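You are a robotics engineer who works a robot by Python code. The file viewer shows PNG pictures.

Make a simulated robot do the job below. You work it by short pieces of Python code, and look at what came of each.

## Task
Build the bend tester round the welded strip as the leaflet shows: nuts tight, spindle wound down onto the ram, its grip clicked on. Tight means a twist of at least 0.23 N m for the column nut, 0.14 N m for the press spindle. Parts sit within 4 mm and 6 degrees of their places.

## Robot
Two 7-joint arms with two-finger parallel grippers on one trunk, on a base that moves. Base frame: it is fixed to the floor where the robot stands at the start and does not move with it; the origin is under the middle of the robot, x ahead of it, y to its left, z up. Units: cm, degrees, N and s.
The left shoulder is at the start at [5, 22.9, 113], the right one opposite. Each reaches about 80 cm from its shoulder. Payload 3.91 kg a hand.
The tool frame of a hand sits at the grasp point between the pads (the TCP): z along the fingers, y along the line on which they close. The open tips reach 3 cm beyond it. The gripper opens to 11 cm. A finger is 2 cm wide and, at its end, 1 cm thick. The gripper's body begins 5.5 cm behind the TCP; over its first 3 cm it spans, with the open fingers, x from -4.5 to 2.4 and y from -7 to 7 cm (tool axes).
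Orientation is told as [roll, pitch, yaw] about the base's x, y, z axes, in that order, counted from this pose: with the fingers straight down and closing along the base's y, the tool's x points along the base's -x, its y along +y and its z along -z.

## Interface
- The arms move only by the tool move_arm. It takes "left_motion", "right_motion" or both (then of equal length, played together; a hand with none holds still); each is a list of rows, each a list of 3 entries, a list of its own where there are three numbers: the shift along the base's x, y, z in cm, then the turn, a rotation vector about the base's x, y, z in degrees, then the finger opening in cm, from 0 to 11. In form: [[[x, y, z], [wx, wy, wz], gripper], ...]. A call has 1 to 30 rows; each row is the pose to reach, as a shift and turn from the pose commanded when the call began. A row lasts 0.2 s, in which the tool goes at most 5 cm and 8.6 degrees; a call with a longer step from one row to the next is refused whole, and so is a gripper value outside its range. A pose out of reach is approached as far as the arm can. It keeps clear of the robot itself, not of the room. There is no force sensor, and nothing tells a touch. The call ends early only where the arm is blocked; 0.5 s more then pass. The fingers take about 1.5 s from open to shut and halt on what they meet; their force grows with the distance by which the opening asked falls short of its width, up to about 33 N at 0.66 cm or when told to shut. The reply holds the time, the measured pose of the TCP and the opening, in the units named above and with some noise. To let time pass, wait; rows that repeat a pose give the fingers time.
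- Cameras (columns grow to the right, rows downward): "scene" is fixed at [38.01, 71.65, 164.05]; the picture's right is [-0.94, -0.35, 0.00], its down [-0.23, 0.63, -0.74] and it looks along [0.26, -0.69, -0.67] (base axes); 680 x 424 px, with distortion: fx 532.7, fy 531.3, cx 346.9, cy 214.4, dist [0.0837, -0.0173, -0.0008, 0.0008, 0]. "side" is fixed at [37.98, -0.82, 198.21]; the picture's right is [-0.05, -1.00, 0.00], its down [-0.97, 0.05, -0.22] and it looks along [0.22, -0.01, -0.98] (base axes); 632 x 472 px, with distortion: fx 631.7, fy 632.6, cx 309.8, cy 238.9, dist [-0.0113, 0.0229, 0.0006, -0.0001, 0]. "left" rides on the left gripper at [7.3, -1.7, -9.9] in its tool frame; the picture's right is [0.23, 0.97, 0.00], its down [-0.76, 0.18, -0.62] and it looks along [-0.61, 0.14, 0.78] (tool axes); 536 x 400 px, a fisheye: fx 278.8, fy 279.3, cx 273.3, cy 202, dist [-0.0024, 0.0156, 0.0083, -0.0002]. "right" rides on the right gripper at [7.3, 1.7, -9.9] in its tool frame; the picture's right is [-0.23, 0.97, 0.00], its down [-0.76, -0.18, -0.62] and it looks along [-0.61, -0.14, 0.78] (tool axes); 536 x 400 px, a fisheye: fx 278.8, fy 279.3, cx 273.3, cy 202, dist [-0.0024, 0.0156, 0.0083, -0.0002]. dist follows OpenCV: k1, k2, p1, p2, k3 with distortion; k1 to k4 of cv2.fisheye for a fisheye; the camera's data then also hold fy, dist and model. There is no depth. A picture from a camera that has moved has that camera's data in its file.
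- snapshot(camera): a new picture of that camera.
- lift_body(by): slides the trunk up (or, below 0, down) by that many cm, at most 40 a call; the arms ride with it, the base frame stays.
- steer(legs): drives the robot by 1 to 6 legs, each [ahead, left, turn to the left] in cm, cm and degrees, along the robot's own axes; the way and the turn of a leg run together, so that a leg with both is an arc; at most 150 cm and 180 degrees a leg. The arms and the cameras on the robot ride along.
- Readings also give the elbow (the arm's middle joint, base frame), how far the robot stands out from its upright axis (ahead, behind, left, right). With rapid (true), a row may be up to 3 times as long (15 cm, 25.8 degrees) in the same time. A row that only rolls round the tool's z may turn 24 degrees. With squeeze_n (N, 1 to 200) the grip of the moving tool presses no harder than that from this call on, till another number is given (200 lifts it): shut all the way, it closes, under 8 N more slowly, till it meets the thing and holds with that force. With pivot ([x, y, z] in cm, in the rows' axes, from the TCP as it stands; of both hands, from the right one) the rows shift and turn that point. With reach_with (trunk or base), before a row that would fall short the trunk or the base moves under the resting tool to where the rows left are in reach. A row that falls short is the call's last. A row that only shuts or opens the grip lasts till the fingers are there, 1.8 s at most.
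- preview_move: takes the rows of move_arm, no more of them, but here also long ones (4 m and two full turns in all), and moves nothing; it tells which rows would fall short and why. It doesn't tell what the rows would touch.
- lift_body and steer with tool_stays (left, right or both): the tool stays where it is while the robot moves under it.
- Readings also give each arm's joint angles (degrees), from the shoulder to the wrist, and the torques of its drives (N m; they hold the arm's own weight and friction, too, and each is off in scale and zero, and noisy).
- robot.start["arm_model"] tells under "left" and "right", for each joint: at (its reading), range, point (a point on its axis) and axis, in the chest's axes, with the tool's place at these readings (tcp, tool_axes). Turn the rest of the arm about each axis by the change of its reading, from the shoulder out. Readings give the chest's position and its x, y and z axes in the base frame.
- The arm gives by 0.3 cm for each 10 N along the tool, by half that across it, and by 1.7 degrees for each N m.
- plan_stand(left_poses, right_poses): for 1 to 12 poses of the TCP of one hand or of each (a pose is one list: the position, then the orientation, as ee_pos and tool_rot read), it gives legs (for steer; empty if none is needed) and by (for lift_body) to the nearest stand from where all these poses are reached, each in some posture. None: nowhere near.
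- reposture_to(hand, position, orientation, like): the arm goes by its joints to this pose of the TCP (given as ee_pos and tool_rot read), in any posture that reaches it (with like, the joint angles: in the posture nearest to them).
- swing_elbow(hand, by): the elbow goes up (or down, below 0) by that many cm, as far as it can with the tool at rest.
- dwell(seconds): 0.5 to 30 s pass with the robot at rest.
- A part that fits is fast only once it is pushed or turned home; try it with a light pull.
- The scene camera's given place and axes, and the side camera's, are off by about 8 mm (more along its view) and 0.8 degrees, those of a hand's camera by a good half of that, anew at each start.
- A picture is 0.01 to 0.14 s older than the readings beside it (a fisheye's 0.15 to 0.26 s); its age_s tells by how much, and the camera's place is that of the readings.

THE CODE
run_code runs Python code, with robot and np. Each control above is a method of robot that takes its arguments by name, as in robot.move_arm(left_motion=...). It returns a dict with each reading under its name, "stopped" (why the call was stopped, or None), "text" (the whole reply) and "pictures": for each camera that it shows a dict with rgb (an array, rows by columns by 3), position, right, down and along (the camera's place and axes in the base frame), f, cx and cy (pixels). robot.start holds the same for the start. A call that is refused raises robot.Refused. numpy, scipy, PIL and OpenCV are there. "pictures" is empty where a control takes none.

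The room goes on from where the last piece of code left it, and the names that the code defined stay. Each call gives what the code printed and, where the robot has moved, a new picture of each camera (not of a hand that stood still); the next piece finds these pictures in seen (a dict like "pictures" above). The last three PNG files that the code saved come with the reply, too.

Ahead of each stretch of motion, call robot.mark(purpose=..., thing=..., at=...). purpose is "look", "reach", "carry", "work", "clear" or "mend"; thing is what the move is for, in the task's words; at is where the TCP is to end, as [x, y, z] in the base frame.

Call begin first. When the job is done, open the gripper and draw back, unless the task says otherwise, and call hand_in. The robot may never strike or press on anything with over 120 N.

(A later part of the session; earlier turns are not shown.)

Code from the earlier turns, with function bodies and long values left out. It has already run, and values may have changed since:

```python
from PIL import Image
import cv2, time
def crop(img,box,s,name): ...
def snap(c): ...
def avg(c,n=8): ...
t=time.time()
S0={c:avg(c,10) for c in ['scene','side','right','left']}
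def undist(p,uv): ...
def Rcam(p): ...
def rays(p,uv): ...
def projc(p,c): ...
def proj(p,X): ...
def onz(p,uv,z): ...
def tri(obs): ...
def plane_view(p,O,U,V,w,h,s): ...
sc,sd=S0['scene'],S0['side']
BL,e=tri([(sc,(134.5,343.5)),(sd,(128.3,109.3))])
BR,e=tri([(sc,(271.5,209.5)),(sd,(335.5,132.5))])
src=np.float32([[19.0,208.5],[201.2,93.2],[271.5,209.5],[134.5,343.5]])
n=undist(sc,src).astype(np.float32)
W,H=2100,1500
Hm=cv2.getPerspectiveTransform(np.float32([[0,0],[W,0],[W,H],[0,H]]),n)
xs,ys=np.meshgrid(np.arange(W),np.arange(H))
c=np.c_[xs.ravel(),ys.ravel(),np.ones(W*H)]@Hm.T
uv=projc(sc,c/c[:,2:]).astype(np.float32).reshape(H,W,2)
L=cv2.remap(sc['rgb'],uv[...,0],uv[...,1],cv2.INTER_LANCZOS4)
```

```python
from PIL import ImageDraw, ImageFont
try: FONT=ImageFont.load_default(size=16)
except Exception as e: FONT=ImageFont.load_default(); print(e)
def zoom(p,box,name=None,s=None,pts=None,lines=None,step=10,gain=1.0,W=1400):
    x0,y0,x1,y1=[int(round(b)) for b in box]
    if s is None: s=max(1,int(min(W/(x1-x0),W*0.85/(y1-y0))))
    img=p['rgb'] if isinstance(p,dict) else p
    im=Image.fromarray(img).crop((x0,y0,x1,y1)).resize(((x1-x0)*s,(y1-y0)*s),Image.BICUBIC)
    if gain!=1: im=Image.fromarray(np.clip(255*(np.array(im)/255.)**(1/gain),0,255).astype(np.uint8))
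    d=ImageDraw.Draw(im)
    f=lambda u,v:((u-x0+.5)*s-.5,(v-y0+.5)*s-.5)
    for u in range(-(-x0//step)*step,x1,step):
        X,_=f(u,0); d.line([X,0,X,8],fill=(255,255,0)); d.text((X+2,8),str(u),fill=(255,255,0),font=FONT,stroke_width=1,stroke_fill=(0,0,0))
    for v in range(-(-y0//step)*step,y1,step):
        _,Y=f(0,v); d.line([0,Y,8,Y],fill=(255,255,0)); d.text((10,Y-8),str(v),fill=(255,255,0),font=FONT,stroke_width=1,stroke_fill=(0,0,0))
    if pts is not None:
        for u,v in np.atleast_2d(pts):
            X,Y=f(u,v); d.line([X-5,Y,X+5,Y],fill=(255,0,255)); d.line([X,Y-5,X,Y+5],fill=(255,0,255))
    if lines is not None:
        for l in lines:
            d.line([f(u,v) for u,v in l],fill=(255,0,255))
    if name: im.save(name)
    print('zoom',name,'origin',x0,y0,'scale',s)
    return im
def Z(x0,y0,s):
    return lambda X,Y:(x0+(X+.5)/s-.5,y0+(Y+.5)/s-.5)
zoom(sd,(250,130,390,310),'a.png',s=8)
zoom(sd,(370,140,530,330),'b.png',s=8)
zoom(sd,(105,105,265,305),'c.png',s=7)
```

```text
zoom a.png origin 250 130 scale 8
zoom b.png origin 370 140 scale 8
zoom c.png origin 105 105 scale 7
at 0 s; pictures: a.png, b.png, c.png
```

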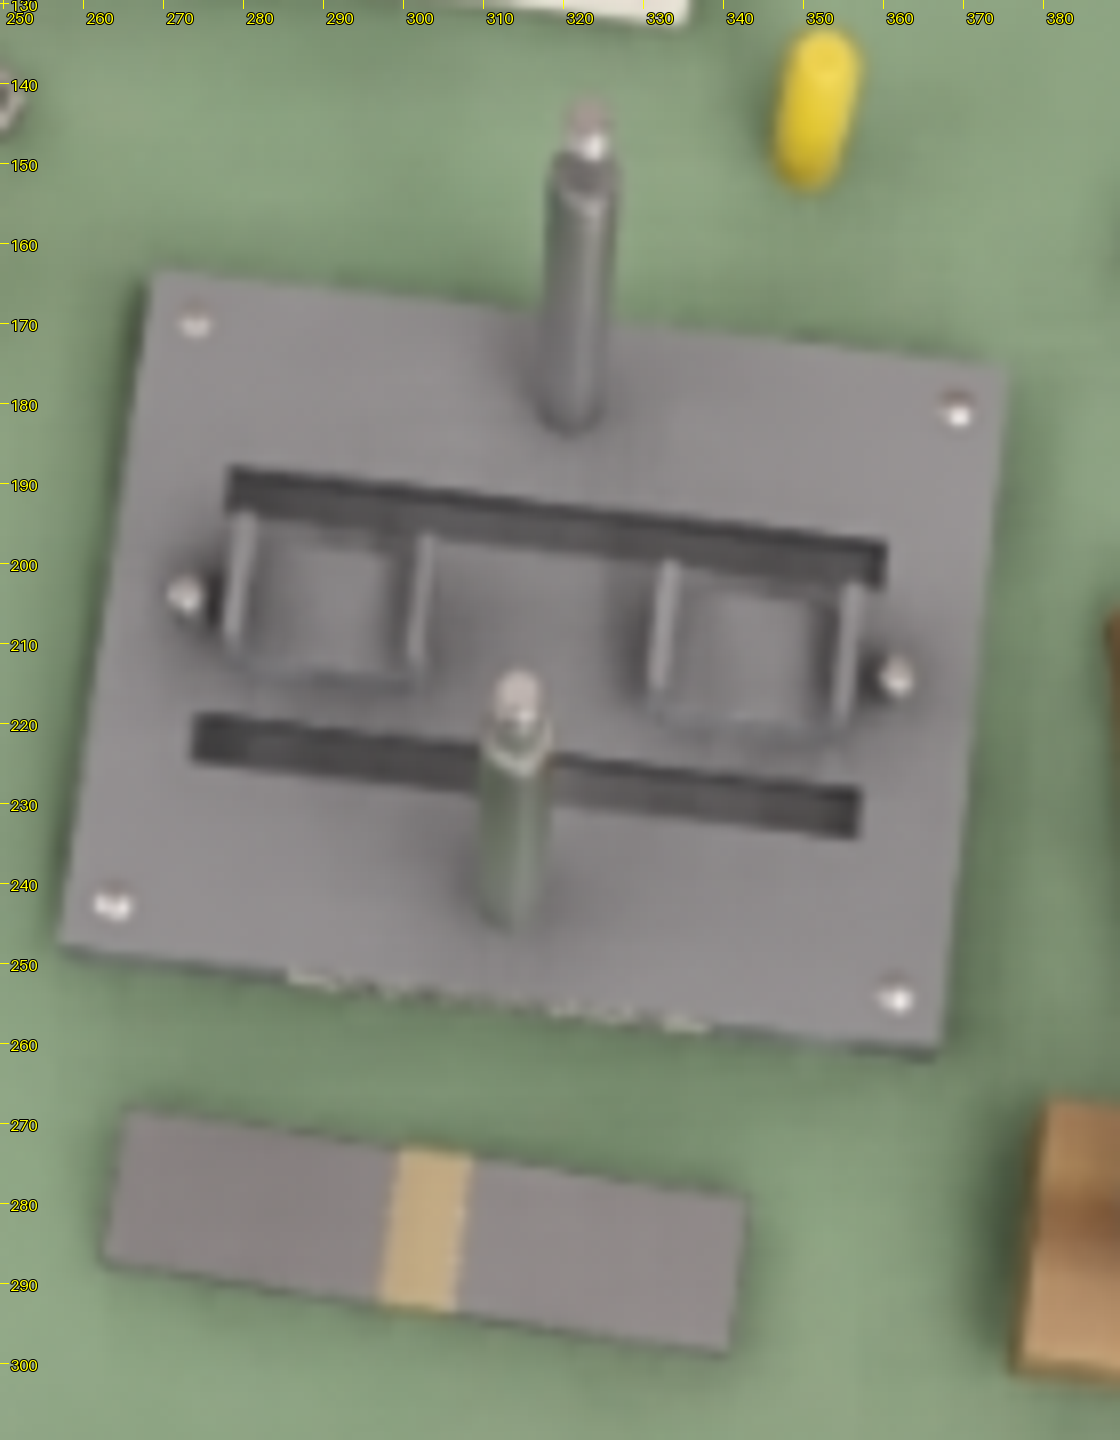

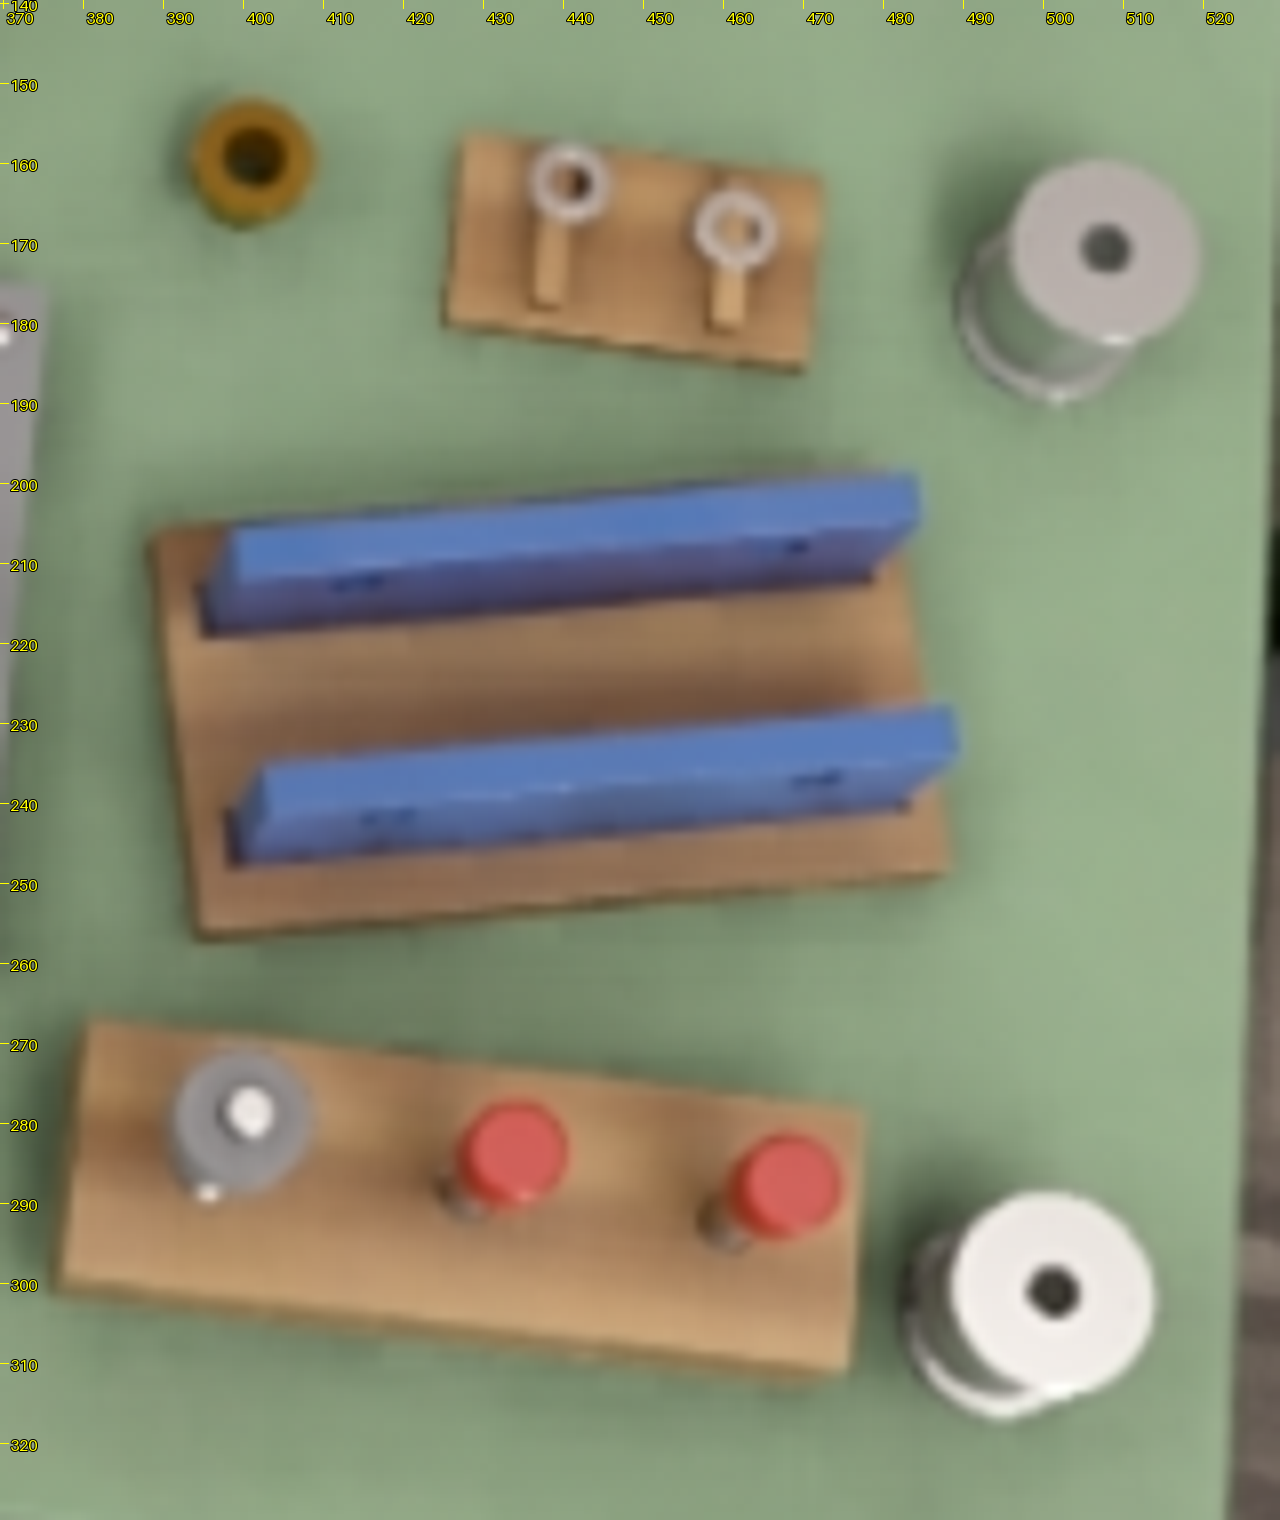

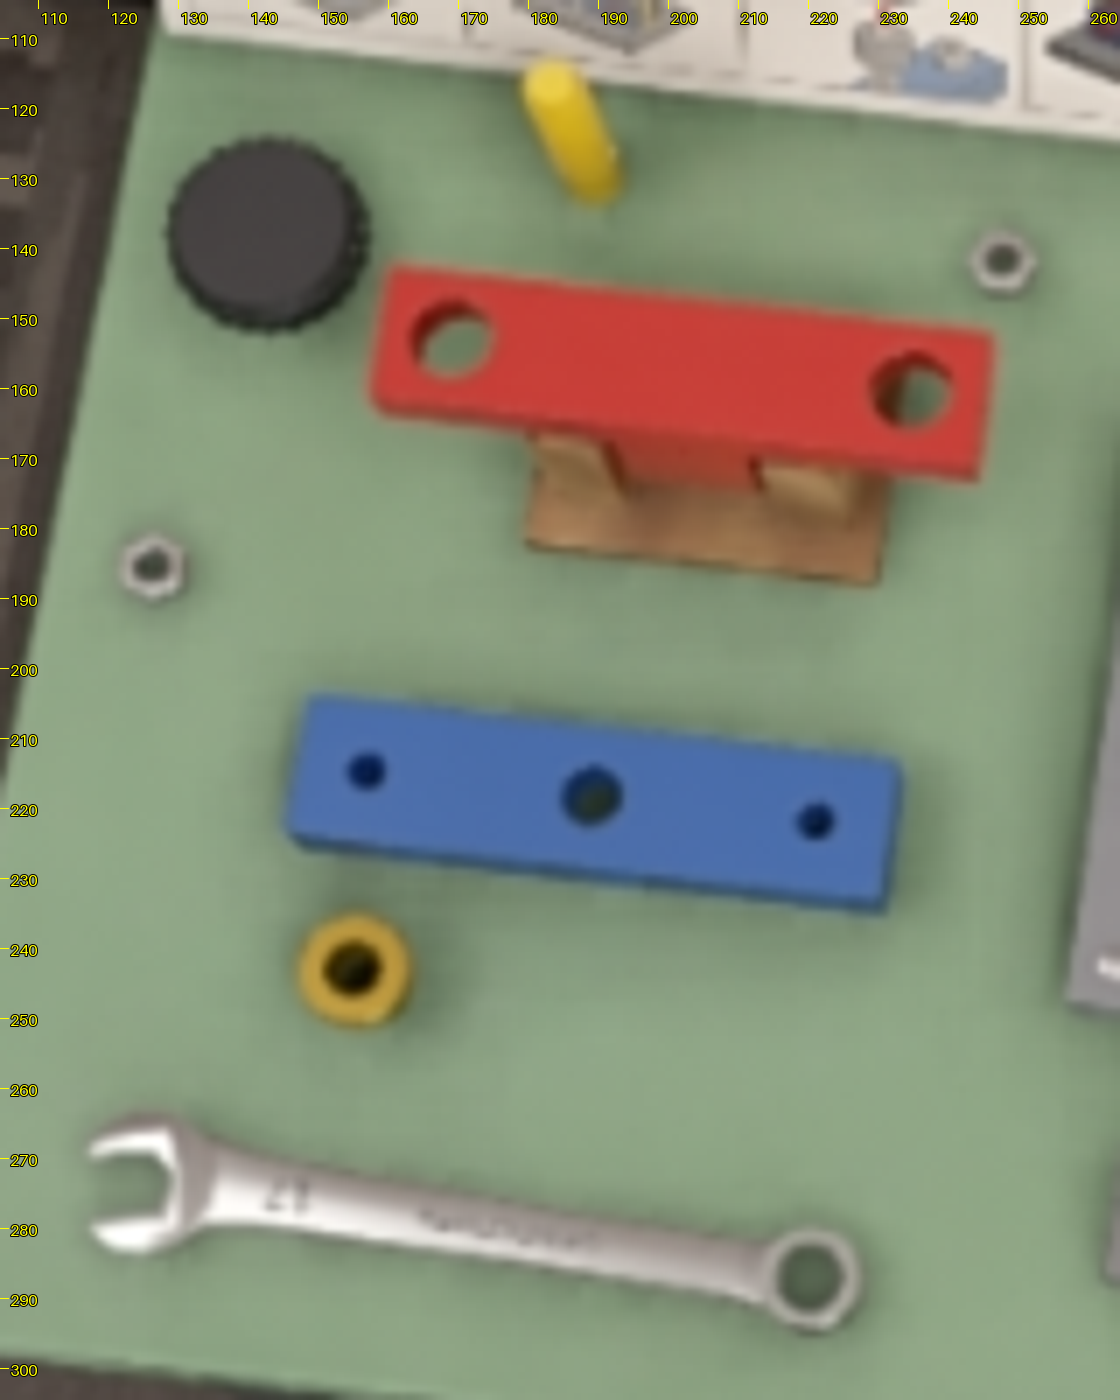

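```python
zoom(S0['left'],(120,160,350,280),'a.png',s=7)
zoom(S0['right'],(400,110,536,250),'b.png',s=8)
zoom(S0['left'],(25,95,135,215),'c.png',s=8)
```

```text
zoom a.png origin 120 160 scale 7
zoom b.png origin 400 110 scale 8
zoom c.png origin 25 95 scale 8
at 0 s; pictures: a.png, b.png, c.png
```

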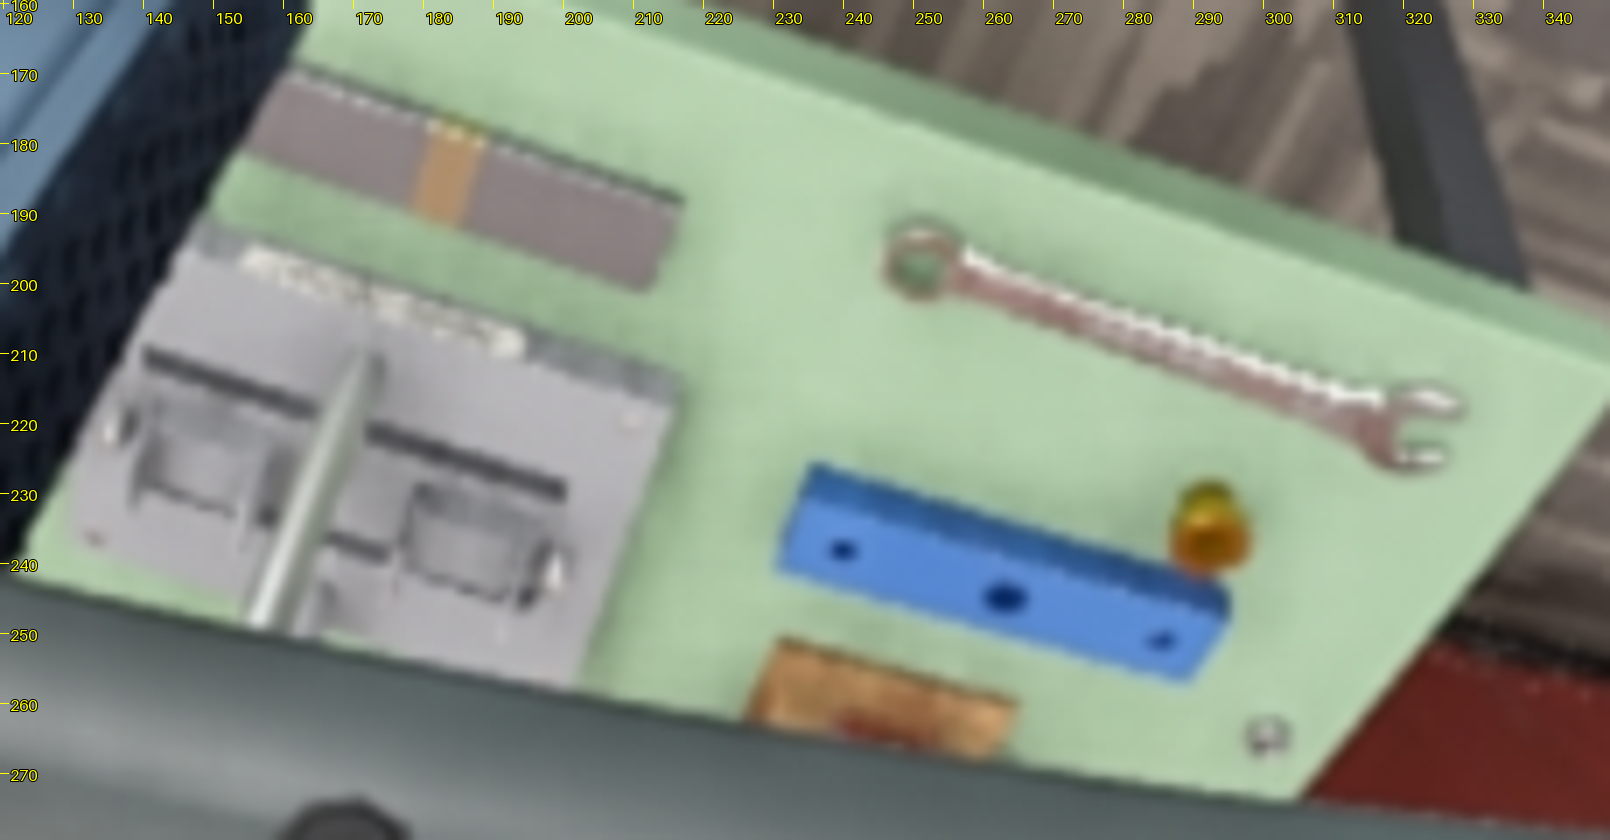

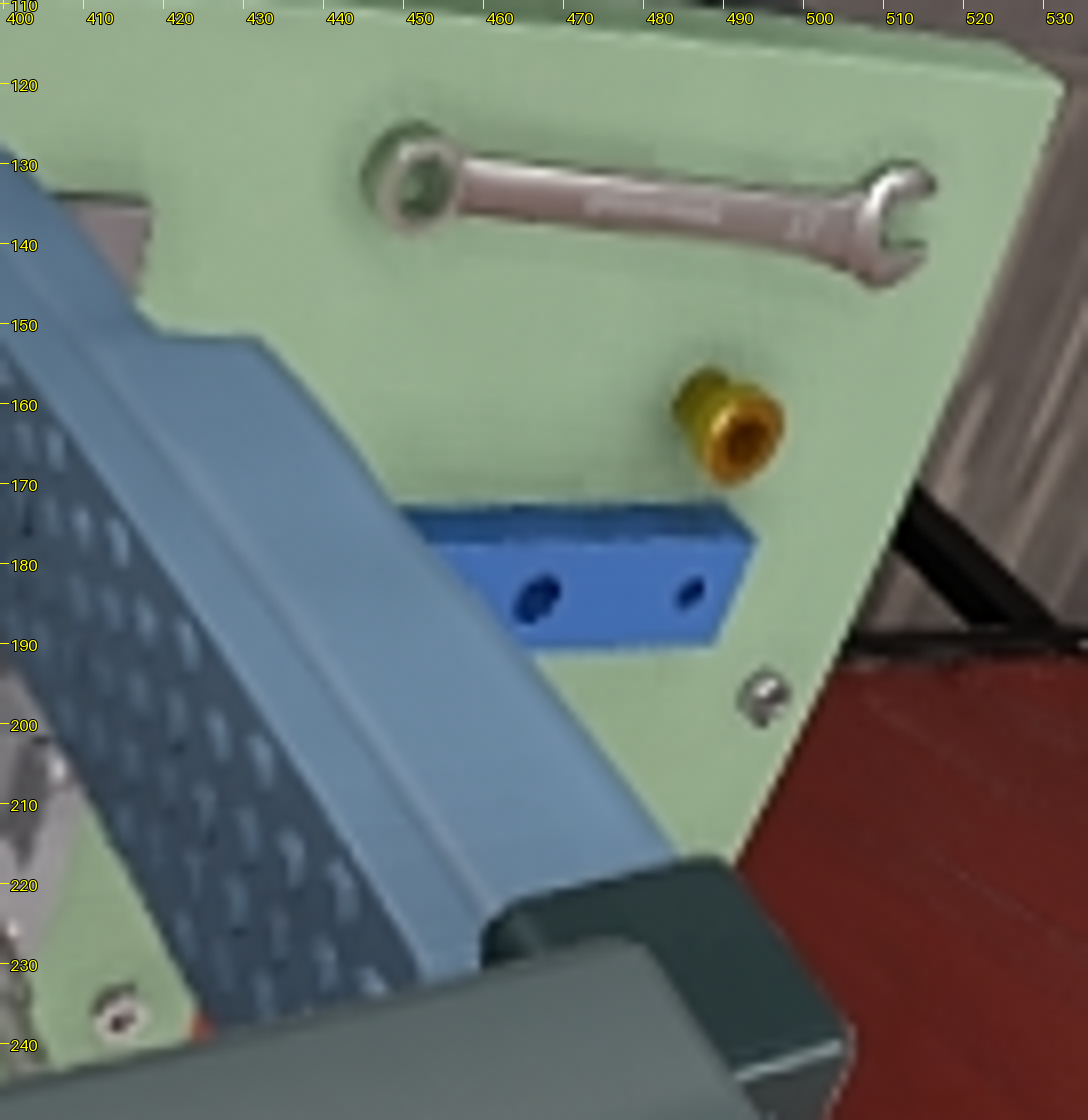

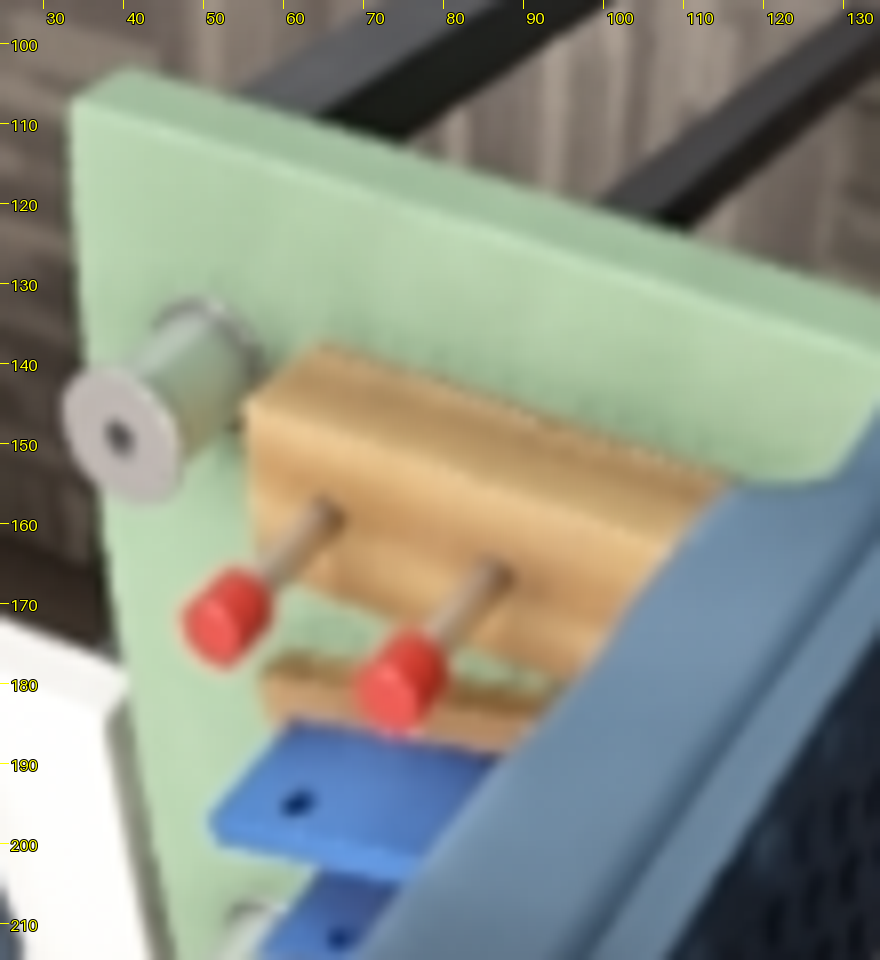

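```python
from scipy.spatial.transform import Rotation as Rot
from scipy.optimize import least_squares
VIEWS={'sc0':('scene',S0['scene']),'sd0':('side',S0['side']),'r0':('right',S0['right']),'l0':('left',S0['left'])}
OBS={}
def add(view,z,d,sig=0.4):
    for k,v in d.items(): OBS[(view,k)]=(np.array(z(*v) if z else v,float),sig)
add('sd0',Z(250,130,8),dict(bFL=(152,268),bFR=(1012,367),bNL=(60,942),bNR=(941,1043),boFL=(194,321),boFR=(957,405),boNL=(112,902),boNR=(895,993),
 sfFL=(229,464),sfFR=(887,540),snFL=(195,712),snNL=(190,761),snFR=(861,787),snNR=(857,839),colF=(589,118),colN=(517,690),stFL=(125,1105),stFR=(749,1198),stNL=(103,1260),stNR=(728,1352),studL=(184,592),studR=(898,674),yelR=(826,55)))
add('sc0',Z(260,110,6),dict(bFR=(378,520),bNR=(762,668),bNL=(476,1030),boFR=(385,542),boNR=(718,669),boNL=(464,994),boFL=(109,839),sfFL=(213,855),sfFR=(448,591),snFL=(362,917),snNL=(392,929),snNR=(617,660),colF=(249,285),colN=(573,398),
 stFR=(806,786),stNR=(895,821),stFL=(597,1058),stNL=(694,1099),studL=(291,868),yelR=(175,452),bushR=(358,415),rolF=(615,132),rolN=(1150,301),pin1=(1011,367),pin2=(1074,282),spin=(950,436),wash1=(446,326),wash2=(505,279),
 pfLN=(614,419),pfRF=(705,191),pfRN=(727,196),pnLF=(728,441),pnLN=(753,447),pnRF=(836,216),pnRN=(857,221)))
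add('sd0',Z(370,140,8),dict(bushR=(254,157),rolF=(1105,248),rolN=(1053,1291),pin1=(517,1151),pin2=(790,1182),spin=(250,1111),wash1=(570,183),wash2=(736,230),pfLN=(240,574),pfRF=(917,472),pfRN=(921,517),pnLF=(264,766),pnLN=(268,812),pnRF=(953,705),pnRN=(958,751)))
add('sc0',Z(140,230,6),dict(bFL=(787,132),ramL=(457,415),ramR=(709,156),raLF=(369,441),raLN=(467,488),raRF=(702,98),raRN=(797,137),chL=(735,705),chM=(856,554),chR=(966,416),cLF=(644,734),cLN=(757,786),cRF=(951,353),cRN=(1055,401),bushL=(903,761),nutL=(434,840),grip=(205,648),yelL=(299,295),ring=(1323,553)))
add('sd0',Z(105,105,7),dict(ramL=(452,338),ramR=(911,390),raLF=(389,265),raLN=(370,404),raRF=(995,333),raRN=(979,472),chL=(366,771),chM=(591,795),chR=(815,820),cLF=(309,693),cLN=(285,832),cRF=(903,762),cRN=(886,902),bushL=(352,968),nutL=(151,565),grip=(259,228),yelL=(546,81),ring=(809,1275),nutR=(1002,259)))
add('r0',Z(160,110,6),dict(rolN=(165,328),rolF=(326,882),pin2=(381,435),pin1=(603,424),spin=(832,426),boNR=(1016,404),boFR=(992,733),bNR=(982,378),bFR=(962,753),snNR=(1050,495),snFR=(1049,521),stNR=(1118,140),stFR=(1113,251),nutR=(1529,762),bushR=(838,828)))
add('r0',Z(400,110,8),dict(ring=(421,184),bushL=(742,437),chM=(537,598),chL=(691,593),cLN=(758,540),cLF=(714,644),nutL=(767,700)))
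add('l0',Z(120,160,7),dict(ring=(921,264),chR=(843,550),chM=(1005,598),chL=(1161,640),cRF=(775,570),cLF=(1190,684),bushL=(1211,545),nutL=(1269,738),stFL=(650,294),bNL=(678,408),boNL=(631,419),boFR=(94,538),snNL=(568,484),snNR=(146,345)),0.5)
add('l0',Z(25,95,8),dict(rolN=(119,436),pin2=(211,630),pin1=(389,697)),0.5)
LEVEL=[(['bFL','bFR','bNL','bNR','sfFL','sfFR','snFL','snNL','snFR','snNR'],0.02),(['boFL','boFR','boNL','boNR'],0.03),(['colF','colN'],0.03),(['stFL','stFR','stNL','stNR'],0.02),(['rolF','rolN'],0.02),(['pin1','pin2'],0.03),(['bushL','bushR'],0.02),(['yelL','yelR'],0.05),(['nutL','nutR'],0.03),(['ramL','ramR','raLF','raLN','raRF','raRN'],0.03),(['chL','chM','chR','cLF','cLN','cRF','cRN'],0.02),(['pfLN','pfRF','pfRN','pnLF','pnLN','pnRF','pnRN'],0.03),(['studL','studR'],0.03),(['wash1','wash2'],0.03)]
CAL={c:np.zeros(6) for c in ['scene','side','right','left']}
def corr(p,x):
    R=Rcam(p); q=dict(p); q['position']=p['position']+R@x[:3]
    R2=R@Rot.from_rotvec(np.radians(x[3:])).as_matrix()
    q['right'],q['down'],q['along']=R2.T
    return q
PT={}; VN={}; EXTRA=[]
def BA(verbose=True):
    global PT
    cams=list(CAL); hv=[v for v in VIEWS if VIEWS[v][0] in('left','right')]
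    names=sorted({k for _,k in OBS})
    for n in names:
        if n not in PT:
            o=[(corr(VIEWS[v][1],CAL[VIEWS[v][0]]),uv) for (v,k),(uv,s) in OBS.items() if k==n]
            PT[n]=tri(o)[0] if len(o)>1 else onz(o[0][0],o[0][1],84)[0]
    ix={n:i for i,n in enumerate(names)}
    byv={v:[(ix[k],uv,s) for (w,k),(uv,s) in OBS.items() if w==v] for v in VIEWS}
    byv={v:(np.array([a[0] for a in l]),np.array([a[1] for a in l]),np.array([a[2] for a in l])) for v,l in byv.items() if l}
    x0=np.r_[np.concatenate([CAL[c] for c in cams]),np.concatenate([VN.get(v,np.zeros(6)) for v in hv]),np.concatenate([PT[n] for n in names])]
    nh=len(hv)
    def un(x): return dict(zip(cams,x[:24].reshape(4,6))),dict(zip(hv,x[24:24+6*nh].reshape(-1,6))),x[24+6*nh:].reshape(-1,3)
    def res(x,det=False):
        C,V,X=un(x); r=[]; D={}
        for v,(i,uv,s) in byv.items():
            c,p=VIEWS[v]; q=corr(p,C[c]+(V[v] if v in V else 0))
            e=proj(q,X[i])-uv; r.append((e/s[:,None]).ravel()); D[v]=(i,e)
        for c in cams: r.append(C[c]/(np.array([.5,.5,.8,.5,.5,.5]) if c in('scene','side') else np.array([.28,.28,.4,.3,.3,.3])))
        for v in hv: r.append(V[v]/np.array([.03,.03,.03,.05,.05,.05]))
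        for g,s in LEVEL:
            z=X[[ix[n] for n in g if n in ix],2]; r.append((z-z.mean())/s)
        for f in EXTRA: r.append(np.atleast_1d(f(C,{n:X[ix[n]] for n in names})))
        return D if det else np.concatenate(r)
    s=least_squares(res,x0,loss='soft_l1',f_scale=2.0,x_scale='jac')
    C,V,X=un(s.x)
    for c in cams: CAL[c]=C[c].copy()
    for v in hv: VN[v]=V[v].copy()
    for n in names: PT[n]=X[ix[n]].copy()
    cov=np.linalg.pinv(s.jac.T@s.jac); sg=np.sqrt(np.diag(cov))
    if verbose:
        for j,c in enumerate(cams): print(c,CAL[c],'+-',sg[6*j:6*j+6])
        for v,(i,e) in res(s.x,True).items():
            print(v,'rms %.2f'%np.sqrt((e**2).mean()),VN.get(v,''),[(names[a],np.round(b,1).tolist()) for a,b in zip(i,e) if np.linalg.norm(b)>1.0])
    return {n:sg[24+6*nh:].reshape(-1,3)[ix[n]] for n in names}
SG=BA()
for n in sorted(PT): print(n,PT[n],SG[n])
```

```text
scene [0.16 0.38 0.48 0.03 0.08 0.11] +- [0.36 0.34 0.53 0.14 0.19 0.18]
side [-0.09  0.04 -0.13  0.38  0.42  0.  ] +- [0.37 0.36 0.47 0.2  0.2  0.18]
right [-0.09  0.12  0.09 -0.07 -0.22 -0.03] +- [0.24 0.22 0.28 0.18 0.19 0.16]
left [ 0.07  0.04 -0.12  0.15  0.21  0.06] +- [0.23 0.23 0.27 0.21 0.21 0.17]
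sc0 rms 0.26  [('bNR', [-0.4, -1.0])]
sd0 rms 0.18  []
r0 rms 0.22 [-0.    0.    0.   -0.   -0.01 -0.  ] []
l0 rms 0.25 [ 0.    0.   -0.    0.    0.01  0.  ] []
bFL [79.94  4.27 82.43] [0.47 0.29 0.47]
bFR [ 76.51 -16.26  82.43] [0.46 0.32 0.47]
bNL [63.48  7.05 82.43] [0.37 0.26 0.47]
bNR [ 59.99 -13.43  82.42] [0.36 0.28 0.47]
boFL [78.65  3.3  82.49] [0.46 0.29 0.47]
boFR [ 75.65 -14.94  82.49] [0.45 0.31 0.47]
boNL [64.37  5.74 82.49] [0.37 0.26 0.47]
boNR [ 61.27 -12.48  82.48] [0.36 0.28 0.47]
bushL [65.23 26.06 82.72] [0.38 0.31 0.47]
bushR [ 79.46 -21.47  82.72] [0.48 0.34 0.47]
cLF [73.   27.45 82.36] [0.42 0.33 0.47]
cLN [69.12 28.   82.36] [0.4  0.32 0.47]
cRF [70.35 11.35 82.36] [0.41 0.28 0.47]
cRN [66.43 11.93 82.35] [0.38 0.28 0.47]
chL [70.81 25.81 82.36] [0.41 0.32 0.47]
chM [69.81 19.73 82.36] [0.4  0.3  0.47]
chR [68.82 13.66 82.36] [0.4  0.28 0.47]
colF [ 76.05  -5.56 101.11] [0.41 0.27 0.37]
colN [ 64.03  -3.48 101.12] [0.34 0.25 0.37]
grip [86.89 29.02 81.77] [0.51 0.36 0.5 ]
nutL [77.37 32.05 81.03] [0.45 0.35 0.5 ]
nutR [85.23  8.26 81.03] [0.51 0.3  0.5 ]
pfLN [ 67.86 -19.46  87.3 ] [0.4  0.31 0.45]
pfRF [ 69.44 -35.21  87.3 ] [0.43 0.39 0.45]
pfRN [ 68.4  -35.18  87.3 ] [0.42 0.39 0.45]
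pin1 [ 53.84 -23.82  90.44] [0.33 0.31 0.42]
pin2 [ 52.84 -29.68  90.45] [0.33 0.34 0.43]
pnLF [ 63.36 -19.64  87.31] [0.38 0.31 0.45]
pnLN [ 62.32 -19.63  87.31] [0.37 0.31 0.45]
pnRF [ 63.89 -35.39  87.3 ] [0.4  0.39 0.45]
pnRN [ 62.87 -35.37  87.3 ] [0.39 0.39 0.45]
raLF [83.23 24.11 87.42] [0.47 0.33 0.44]
raLN [79.48 24.64 87.41] [0.45 0.32 0.44]
raRF [80.57  8.03 87.42] [0.46 0.29 0.44]
raRN [76.76  8.57 87.42] [0.43 0.28 0.44]
ramL [81.19 22.43 87.42] [0.46 0.32 0.44]
ramR [79.1  10.3  87.42] [0.45 0.29 0.44]
ring [56.5  14.16 81.48] [0.33 0.27 0.47]
rolF [ 75.29 -40.93  85.3 ] [0.48 0.44 0.48]
rolN [ 50.78 -36.71  85.3 ] [0.34 0.4  0.48]
sfFL [74.99  2.63 82.43] [0.44 0.28 0.47]
sfFR [ 72.32 -13.06  82.43] [0.43 0.3  0.47]
snFL [68.93  3.65 82.43] [0.4  0.27 0.47]
snFR [ 66.26 -11.96  82.43] [0.39 0.29 0.47]
snNL [67.76  3.79 82.43] [0.39 0.27 0.47]
snNR [ 65.06 -11.78  82.43] [0.38 0.28 0.47]
spin [ 54.79 -18.    91.21] [0.33 0.28 0.42]
stFL [59.7   5.75 81.35] [0.35 0.26 0.47]
stFR [56.82 -8.77 81.35] [0.34 0.27 0.47]
stNL [56.09  6.37 81.35] [0.33 0.26 0.47]
stNR [53.21 -8.14 81.35] [0.33 0.26 0.47]
studL [71.42  3.75 84.09] [0.41 0.27 0.48]
studR [ 68.56 -12.88  84.09] [0.41 0.3  0.48]
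wash1 [ 78.66 -29.18  82.14] [0.49 0.39 0.51]
wash2 [ 77.34 -33.11  82.14] [0.49 0.4  0.51]
yelL [88.35 19.89 87.33] [0.51 0.32 0.45]
yelR [ 82.77 -11.89  87.32] [0.48 0.31 0.45]
at 0 s; pictures: none, as the robot has not moved
```

```python
def cam(v):
    c,p=VIEWS[v]; return corr(p,CAL[c]+VN.get(v,0))
def setframe():
    global O,YAW,RB
    O=np.mean([PT[k] for k in['bFL','bFR','bNL','bNR']],0)
    v=(PT['bFL']+PT['bNL']-PT['bFR']-PT['bNR']); u=(PT['bFL']-PT['bNL']+PT['bFR']-PT['bNR'])
    YAW=np.degrees(np.arctan2(-v[0]+u[1],v[1]+u[0])); RB=Rot.from_euler('z',YAW,degrees=True).as_matrix()
setframe()
loc=lambda X:(np.array(X,float)-O)@RB
wor=lambda X:np.array(X,float)@RB.T+O
print(O,YAW)
for n in sorted(PT): print(n,loc(PT[n]),end='; ')
zoom(sc,(290,190,375,275),'a.png',s=14,gain=1.3)
zoom(S0['right'],(318,180,412,235),'b.png',s=14,gain=1.0)
zoom(sc,(345,120,465,235),'c.png',s=10,gain=1.3)
```

```text
[69.98 -4.59 82.43] -9.610838844007771
bFL [ 8.34 10.4   0.  ]; bFR [  8.38 -10.41  -0.  ]; bNL [-8.35 10.4   0.  ]; bNR [ -8.37 -10.38  -0.  ]; boFL [7.23 9.23 0.06]; boFR [ 7.32 -9.26  0.06]; boNL [-7.25  9.25  0.06]; boNR [-7.27 -9.23  0.06]; bushL [-9.8  29.43  0.3 ]; bushR [ 12.16 -15.06   0.3 ]; cLF [-2.37 32.09 -0.07]; cLN [-6.29 31.99 -0.06]; cRF [-2.3  15.78 -0.07]; cRN [-6.26 15.69 -0.07]; chL [-4.26 30.11 -0.06]; chM [-4.23 23.95 -0.06]; chR [-4.19 17.8  -0.07]; colF [ 6.15  0.05 18.69]; colN [-6.05  0.1  18.7 ]; grip [11.06 35.96 -0.65]; nutL [ 1.17 37.36 -1.39]; nutR [12.89 15.22 -1.39]; pfLN [  0.39 -15.02   4.88]; pfRF [  4.58 -30.28   4.88]; pfRN [  3.55 -30.42   4.88]; pin1 [-12.7  -21.66   8.02]; pin2 [-12.71 -27.6    8.02]; pnLF [ -4.02 -15.94   4.88]; pnLN [ -5.04 -16.11   4.88]; pnRF [ -0.87 -31.39   4.88]; pnRN [ -1.87 -31.54   4.87]; raLF [ 8.27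 30.51  4.99]; raLN [ 4.49 30.41  4.99]; raRF [ 8.33 14.21  4.99]; raRN [ 4.49 14.11  4.99]; ramL [ 6.54 28.51  4.99]; ramR [ 6.5  16.21  4.99]; ring [-16.42  16.24  -0.95]; rolF [ 11.3  -34.94   2.88]; rolN [-13.57 -34.87   2.88]; sfFL [ 3.73  7.96 -0.  ]; sfFR [ 3.72 -7.96  0.  ]; snFL [-2.42  7.95  0.  ]; snFR [-2.44 -7.89  0.  ]; snNL [-3.59  7.9   0.  ]; snNR [-3.65 -7.91  0.  ]; spin [-12.74 -15.76   8.79]; stFL [-11.87   8.48  -1.08]; stFR [-12.28  -6.32  -1.07]; stNL [-15.53   8.49  -1.08]; stNR [-15.94  -6.3   -1.08]; studL [0.02 8.46 1.67]; studR [-0.02 -8.41  1.67]; wash1 [ 12.66 -22.8   -0.29]; wash2 [ 12.01 -26.89  -0.28]; yelL [14.03 27.21  4.91]; yelR [13.83 -5.06  4.89]; zoom a.png origin 290 190 scale 14
zoom b.png origin 318 180 scale 14
zoom c.png origin 345 120 scale 10
at 0 s; pictures: a.png, b.png, c.png
```

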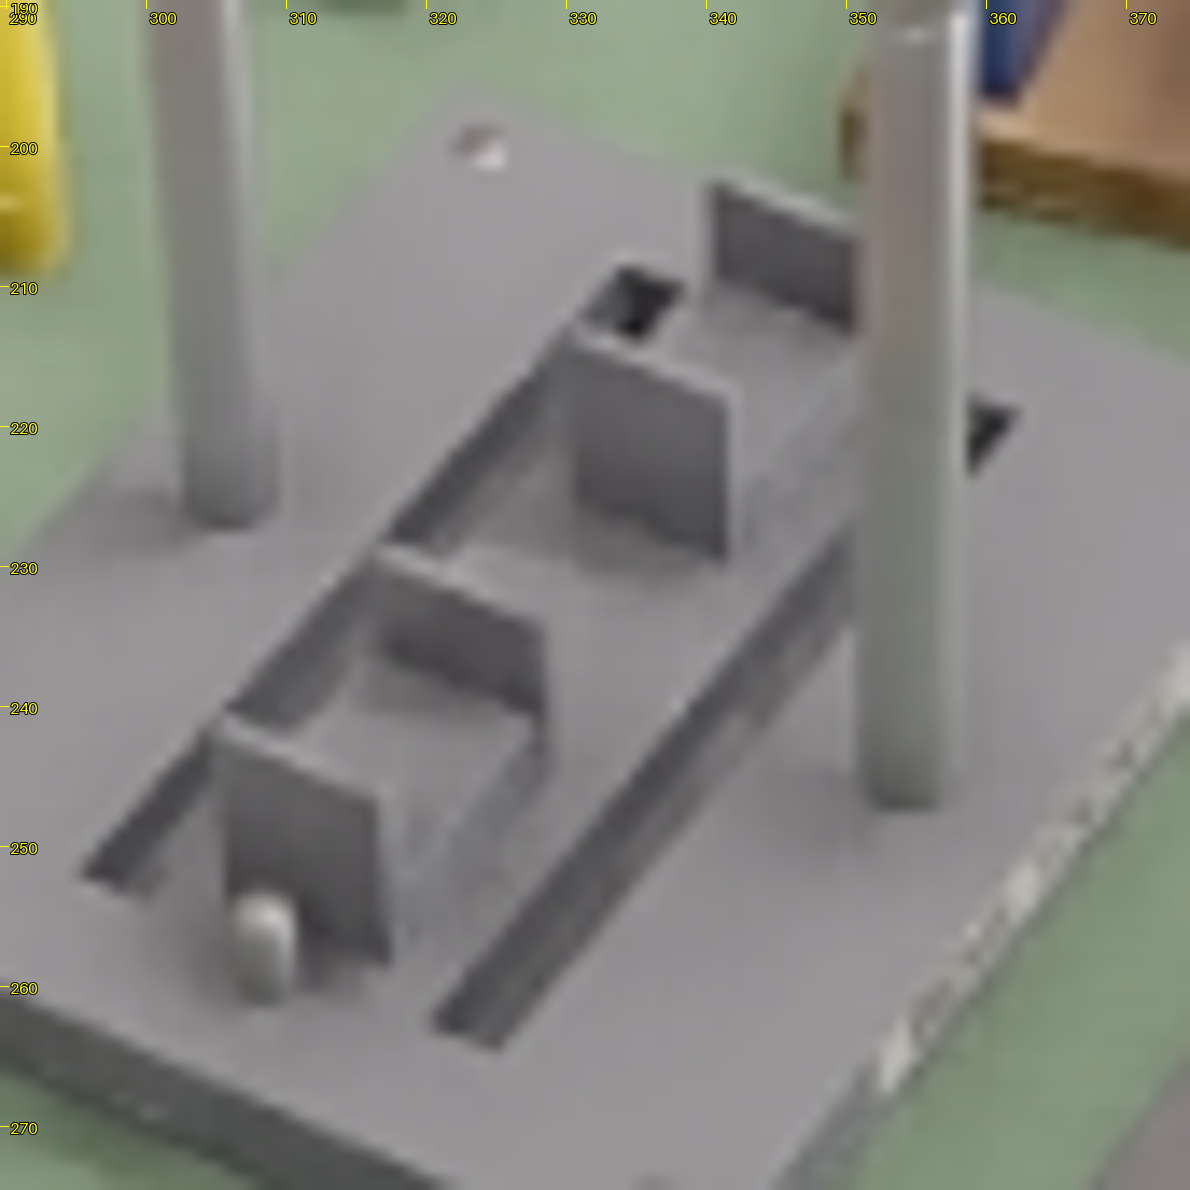

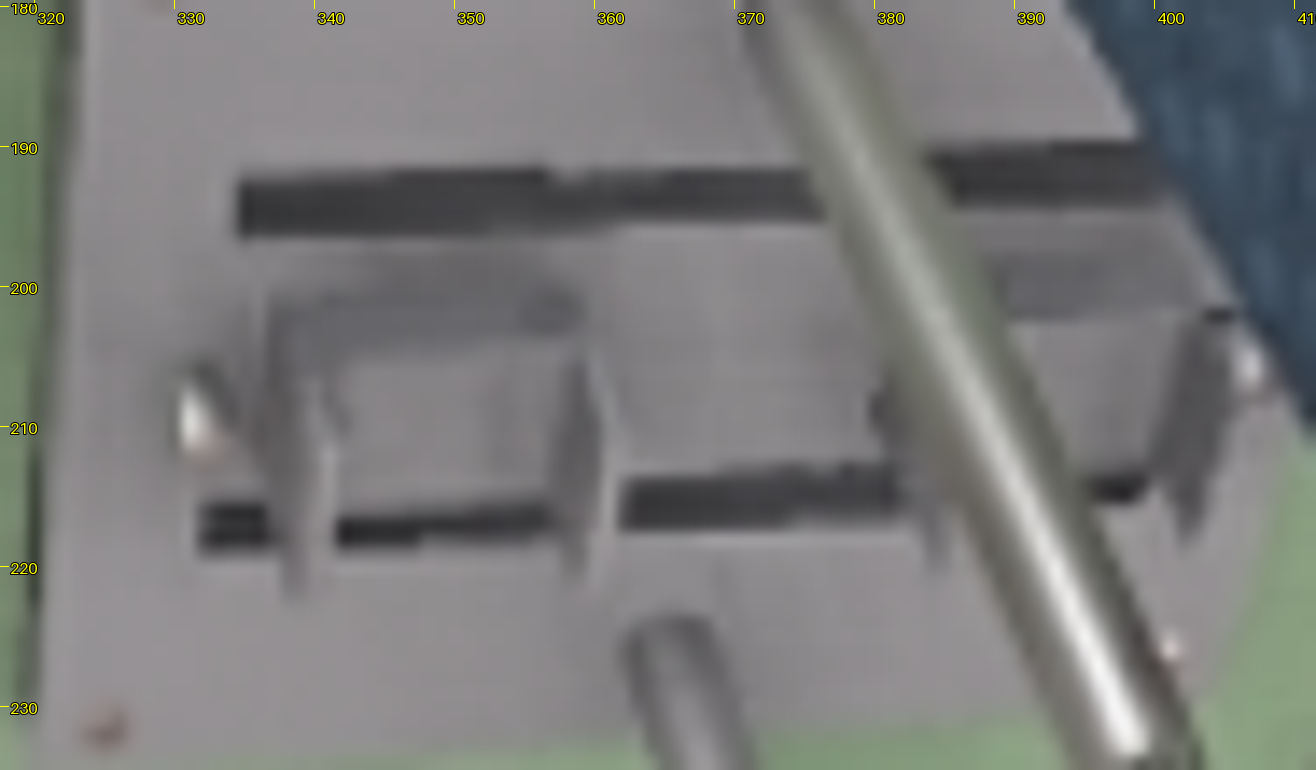

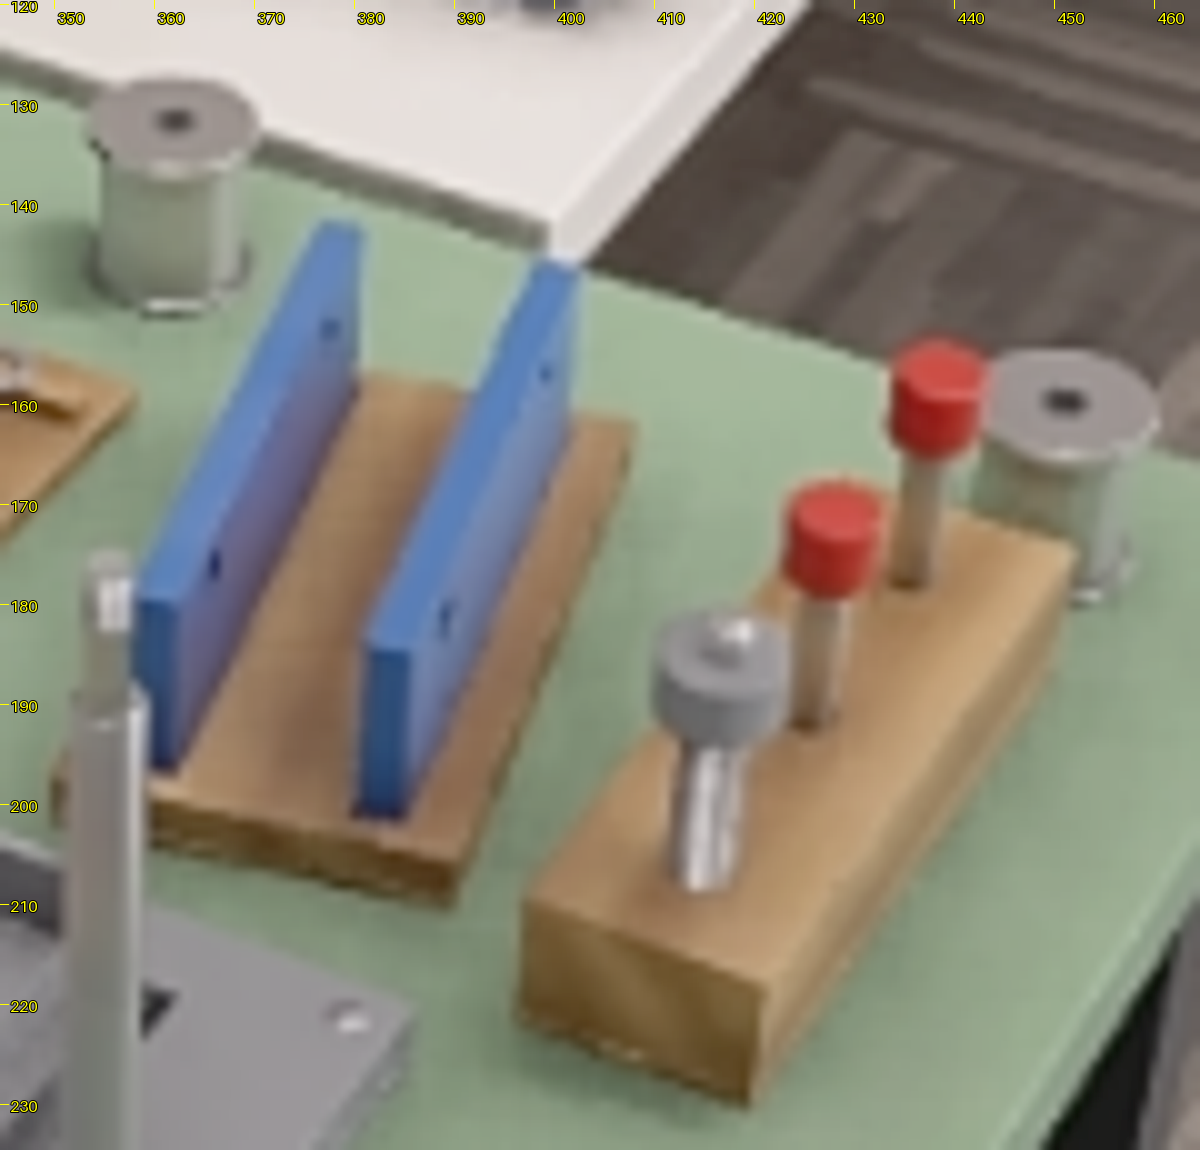

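```python
SC,SD,R0,L0=cam('sc0'),cam('sd0'),cam('r0'),cam('l0')
def onplane(p,uv,X0,n):
    d=rays(p,uv); t=((np.array(X0)-p['position'])@n)/(d@n); return p['position']+d*t[:,None]
za=Z(290,190,14); zs=Z(250,130,8)
print('walls')
for a,b in [((215,718),(244,512)),((382,792),(232,640)),((374,545),(427,535)),((543,620),(416,665)),((570,328),(671,560)),((731,392),(659,690)),((708,178),(853,580))]:
    X,e=tri([(SC,za(*a)),(SD,zs(*b))]); print(loc(X),e)
print('wall foot',loc(onz(SC,za(393,965),O[2])),loc(onz(SC,za(730,560),O[2])))
print('cradle floor',loc(onplane(SC,za(535,712),wor([0,2.9,0]),RB[:,1])),loc(onplane(SC,za(850,332),wor([0,-7.1,0]),RB[:,1])))
zc=Z(345,120,10); zr=Z(160,110,6)
# plate holes
for nm,a,b in [('nL',(447,614),(716,554)),('nR',(545,373),(421,617)),('fL',(214,564),(759,681)),('fR',(330,327),(479,738))]:
    X,e=tri([(SC,zc(*a)),(R0,zr(*b))]); print(nm,X,e)
print('rack top',tri([(SC,zc(635,424)),(R0,zr(315,532))]))
print('block top',tri([(SC,zc(768,986)),(R0,zr(918,207))]),'bottom',tri([(SC,zc(753,1108)),(R0,zr(903,148))]))
print('block top R',tri([(SC,zc(1074,548)),(R0,zr(298,243))]))
print('table corner',tri([(SC,Z(260,110,6)(1345,376)),(R0,zr(0,66)),(L0,Z(25,95,8)(70,103))]))
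print('table corner L',tri([(R0,Z(400,110,8)(1064,88)),(SD,(90.3,294.5))]))
zb=Z(370,140,8)
def dia(p,a,b,z): return np.linalg.norm(onz(p,a,z)-onz(p,b,z))
print('roller flange',dia(SD,zb(950,1291),zb(1157,1291),85.3),'hole',dia(SD,zb(1027,1291),zb(1080,1291),85.3))
print('pin head',dia(SD,zb(465,1151),zb(569,1151),90.4),'spindle head',dia(SD,zb(178,1118),zb(313,1118),90))
print('bush',dia(SD,zb(192,157),zb(316,157),82.7),dia(SD,zb(222,157),zb(287,157),82.7))
print('washer',dia(SD,zb(529,183),zb(611,183),82.1),dia(SD,zb(549,183),zb(592,183),82.1))
zC=Z(105,105,7)
print('ramhole',dia(SD,zC(410,338),zC(495,338),87.4),'ch holes',dia(SD,zC(347,771),zC(386,771),82.4),dia(SD,zC(560,795),zC(623,795),82.4),'grip',dia(SD,zC(167,235),zC(370,235),81.2))
def wd(p,a,b,X): return np.linalg.norm(rays(p,a)-rays(p,b))*np.linalg.norm(X-p['position'])
print('barrel',wd(SC,zc(101,215),zc(240,215),PT['rolF']-[0,0,2.5]),'pin shaft',wd(SC,zc(797,650),zc(850,650),PT['pin1']-[0,0,4]),'spindle shaft',wd(SC,zc(675,800),zc(745,800),PT['spin']-[0,0,5]),'col',wd(SC,zc(70,800),zc(147,800),PT['colN']-[0,0,5]))
def height_on(p,uv,X):
    d=rays(p,uv)[0]; t=((X-p['position'])[:2]@d[:2])/(d[:2]@d[:2]); return (p['position']+t*d)[2]
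print('col shoulder',height_on(SC,zc(110,705),PT['colN']))
print('pin head bottom',height_on(SC,zc(830,563),PT['pin1']),'spindle head top/bottom',height_on(SC,zc(722,655),PT['spin']),height_on(SC,zc(717,700),PT['spin']))
```

```text
walls
[1.53 7.16 3.67] [0.04, 0.04]
[-1.41  7.09  3.51] [0.14, 0.14]
[1.49 2.88 3.65] [0.04, 0.04]
[-1.5   2.8   3.42] [0.12, 0.12]
[ 1.55 -2.81  3.58] [0.01, 0.01]
[-1.45 -2.83  3.53] [0.12, 0.12]
[ 1.58 -7.05  3.46] [0.01, 0.01]
wall foot [[-1.36  7.21  0.  ]] [[-1.32 -2.75  0.  ]]
cradle floor [[-1.24  2.9   1.5 ]] [[-1.   -7.1   1.28]]
nL [ 62.26 -22.63  86.03] [0.02, 0.02]
nR [ 62.76 -32.52  85.97] [0.07, 0.07]
fL [ 67.87 -22.42  86.07] [0.08, 0.08]
fR [ 68.22 -32.26  86.19] [0.06, 0.06]
rack top (array([ 61.28, -36.4 ,  82.14]), [0.02, 0.02])
block top (array([ 52.5 , -14.6 ,  84.43]), [0.08, 0.08]) bottom (array([ 52.45, -14.61,  80.68]), [0.03, 0.03])
block top R (array([ 49.48, -32.04,  84.55]), [0.04, 0.04])
table corner (array([ 42.76, -40.61,  80.73]), [0.03, 0.07, 0.06])
table corner L (array([56.47, 38.64, 80.52]), [0.02, 0.02])
roller flange 4.67680482753453 hole 1.1974473759236879
pin head 2.2521861056853836 spindle head 2.934940411046994
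bush 3.0090006469634116 1.577301368307033
washer 2.0007525147890655 1.0491776654930967
ramhole 2.255529663071618 ch holes 1.0566239530408692 1.7051319896920845 grip 5.718126851491202
barrel 3.6940717426785974 pin shaft 1.1928186749297183 spindle shaft 1.5356858331666057 col 1.5034838466267866
col shoulder 97.69291606240176
pin head bottom 88.95015066389674 spindle head top/bottom 90.43603916477714 89.17104521420084
at 0 s; pictures: none, as the robot has not moved
```

```python
zoom(sc,(480,0,680,170),'a.png',s=7,gain=1.5)
zoom(sd,(370,330,560,472),'b.png',s=7,gain=1.5)
zoom(S0['right'],(0,0,536,400),'c.png',s=3,gain=1.2,step=50)
```

```text
zoom a.png origin 480 0 scale 7
zoom b.png origin 370 330 scale 7
zoom c.png origin 0 0 scale 3
at 0 s; pictures: a.png, b.png, c.png
```

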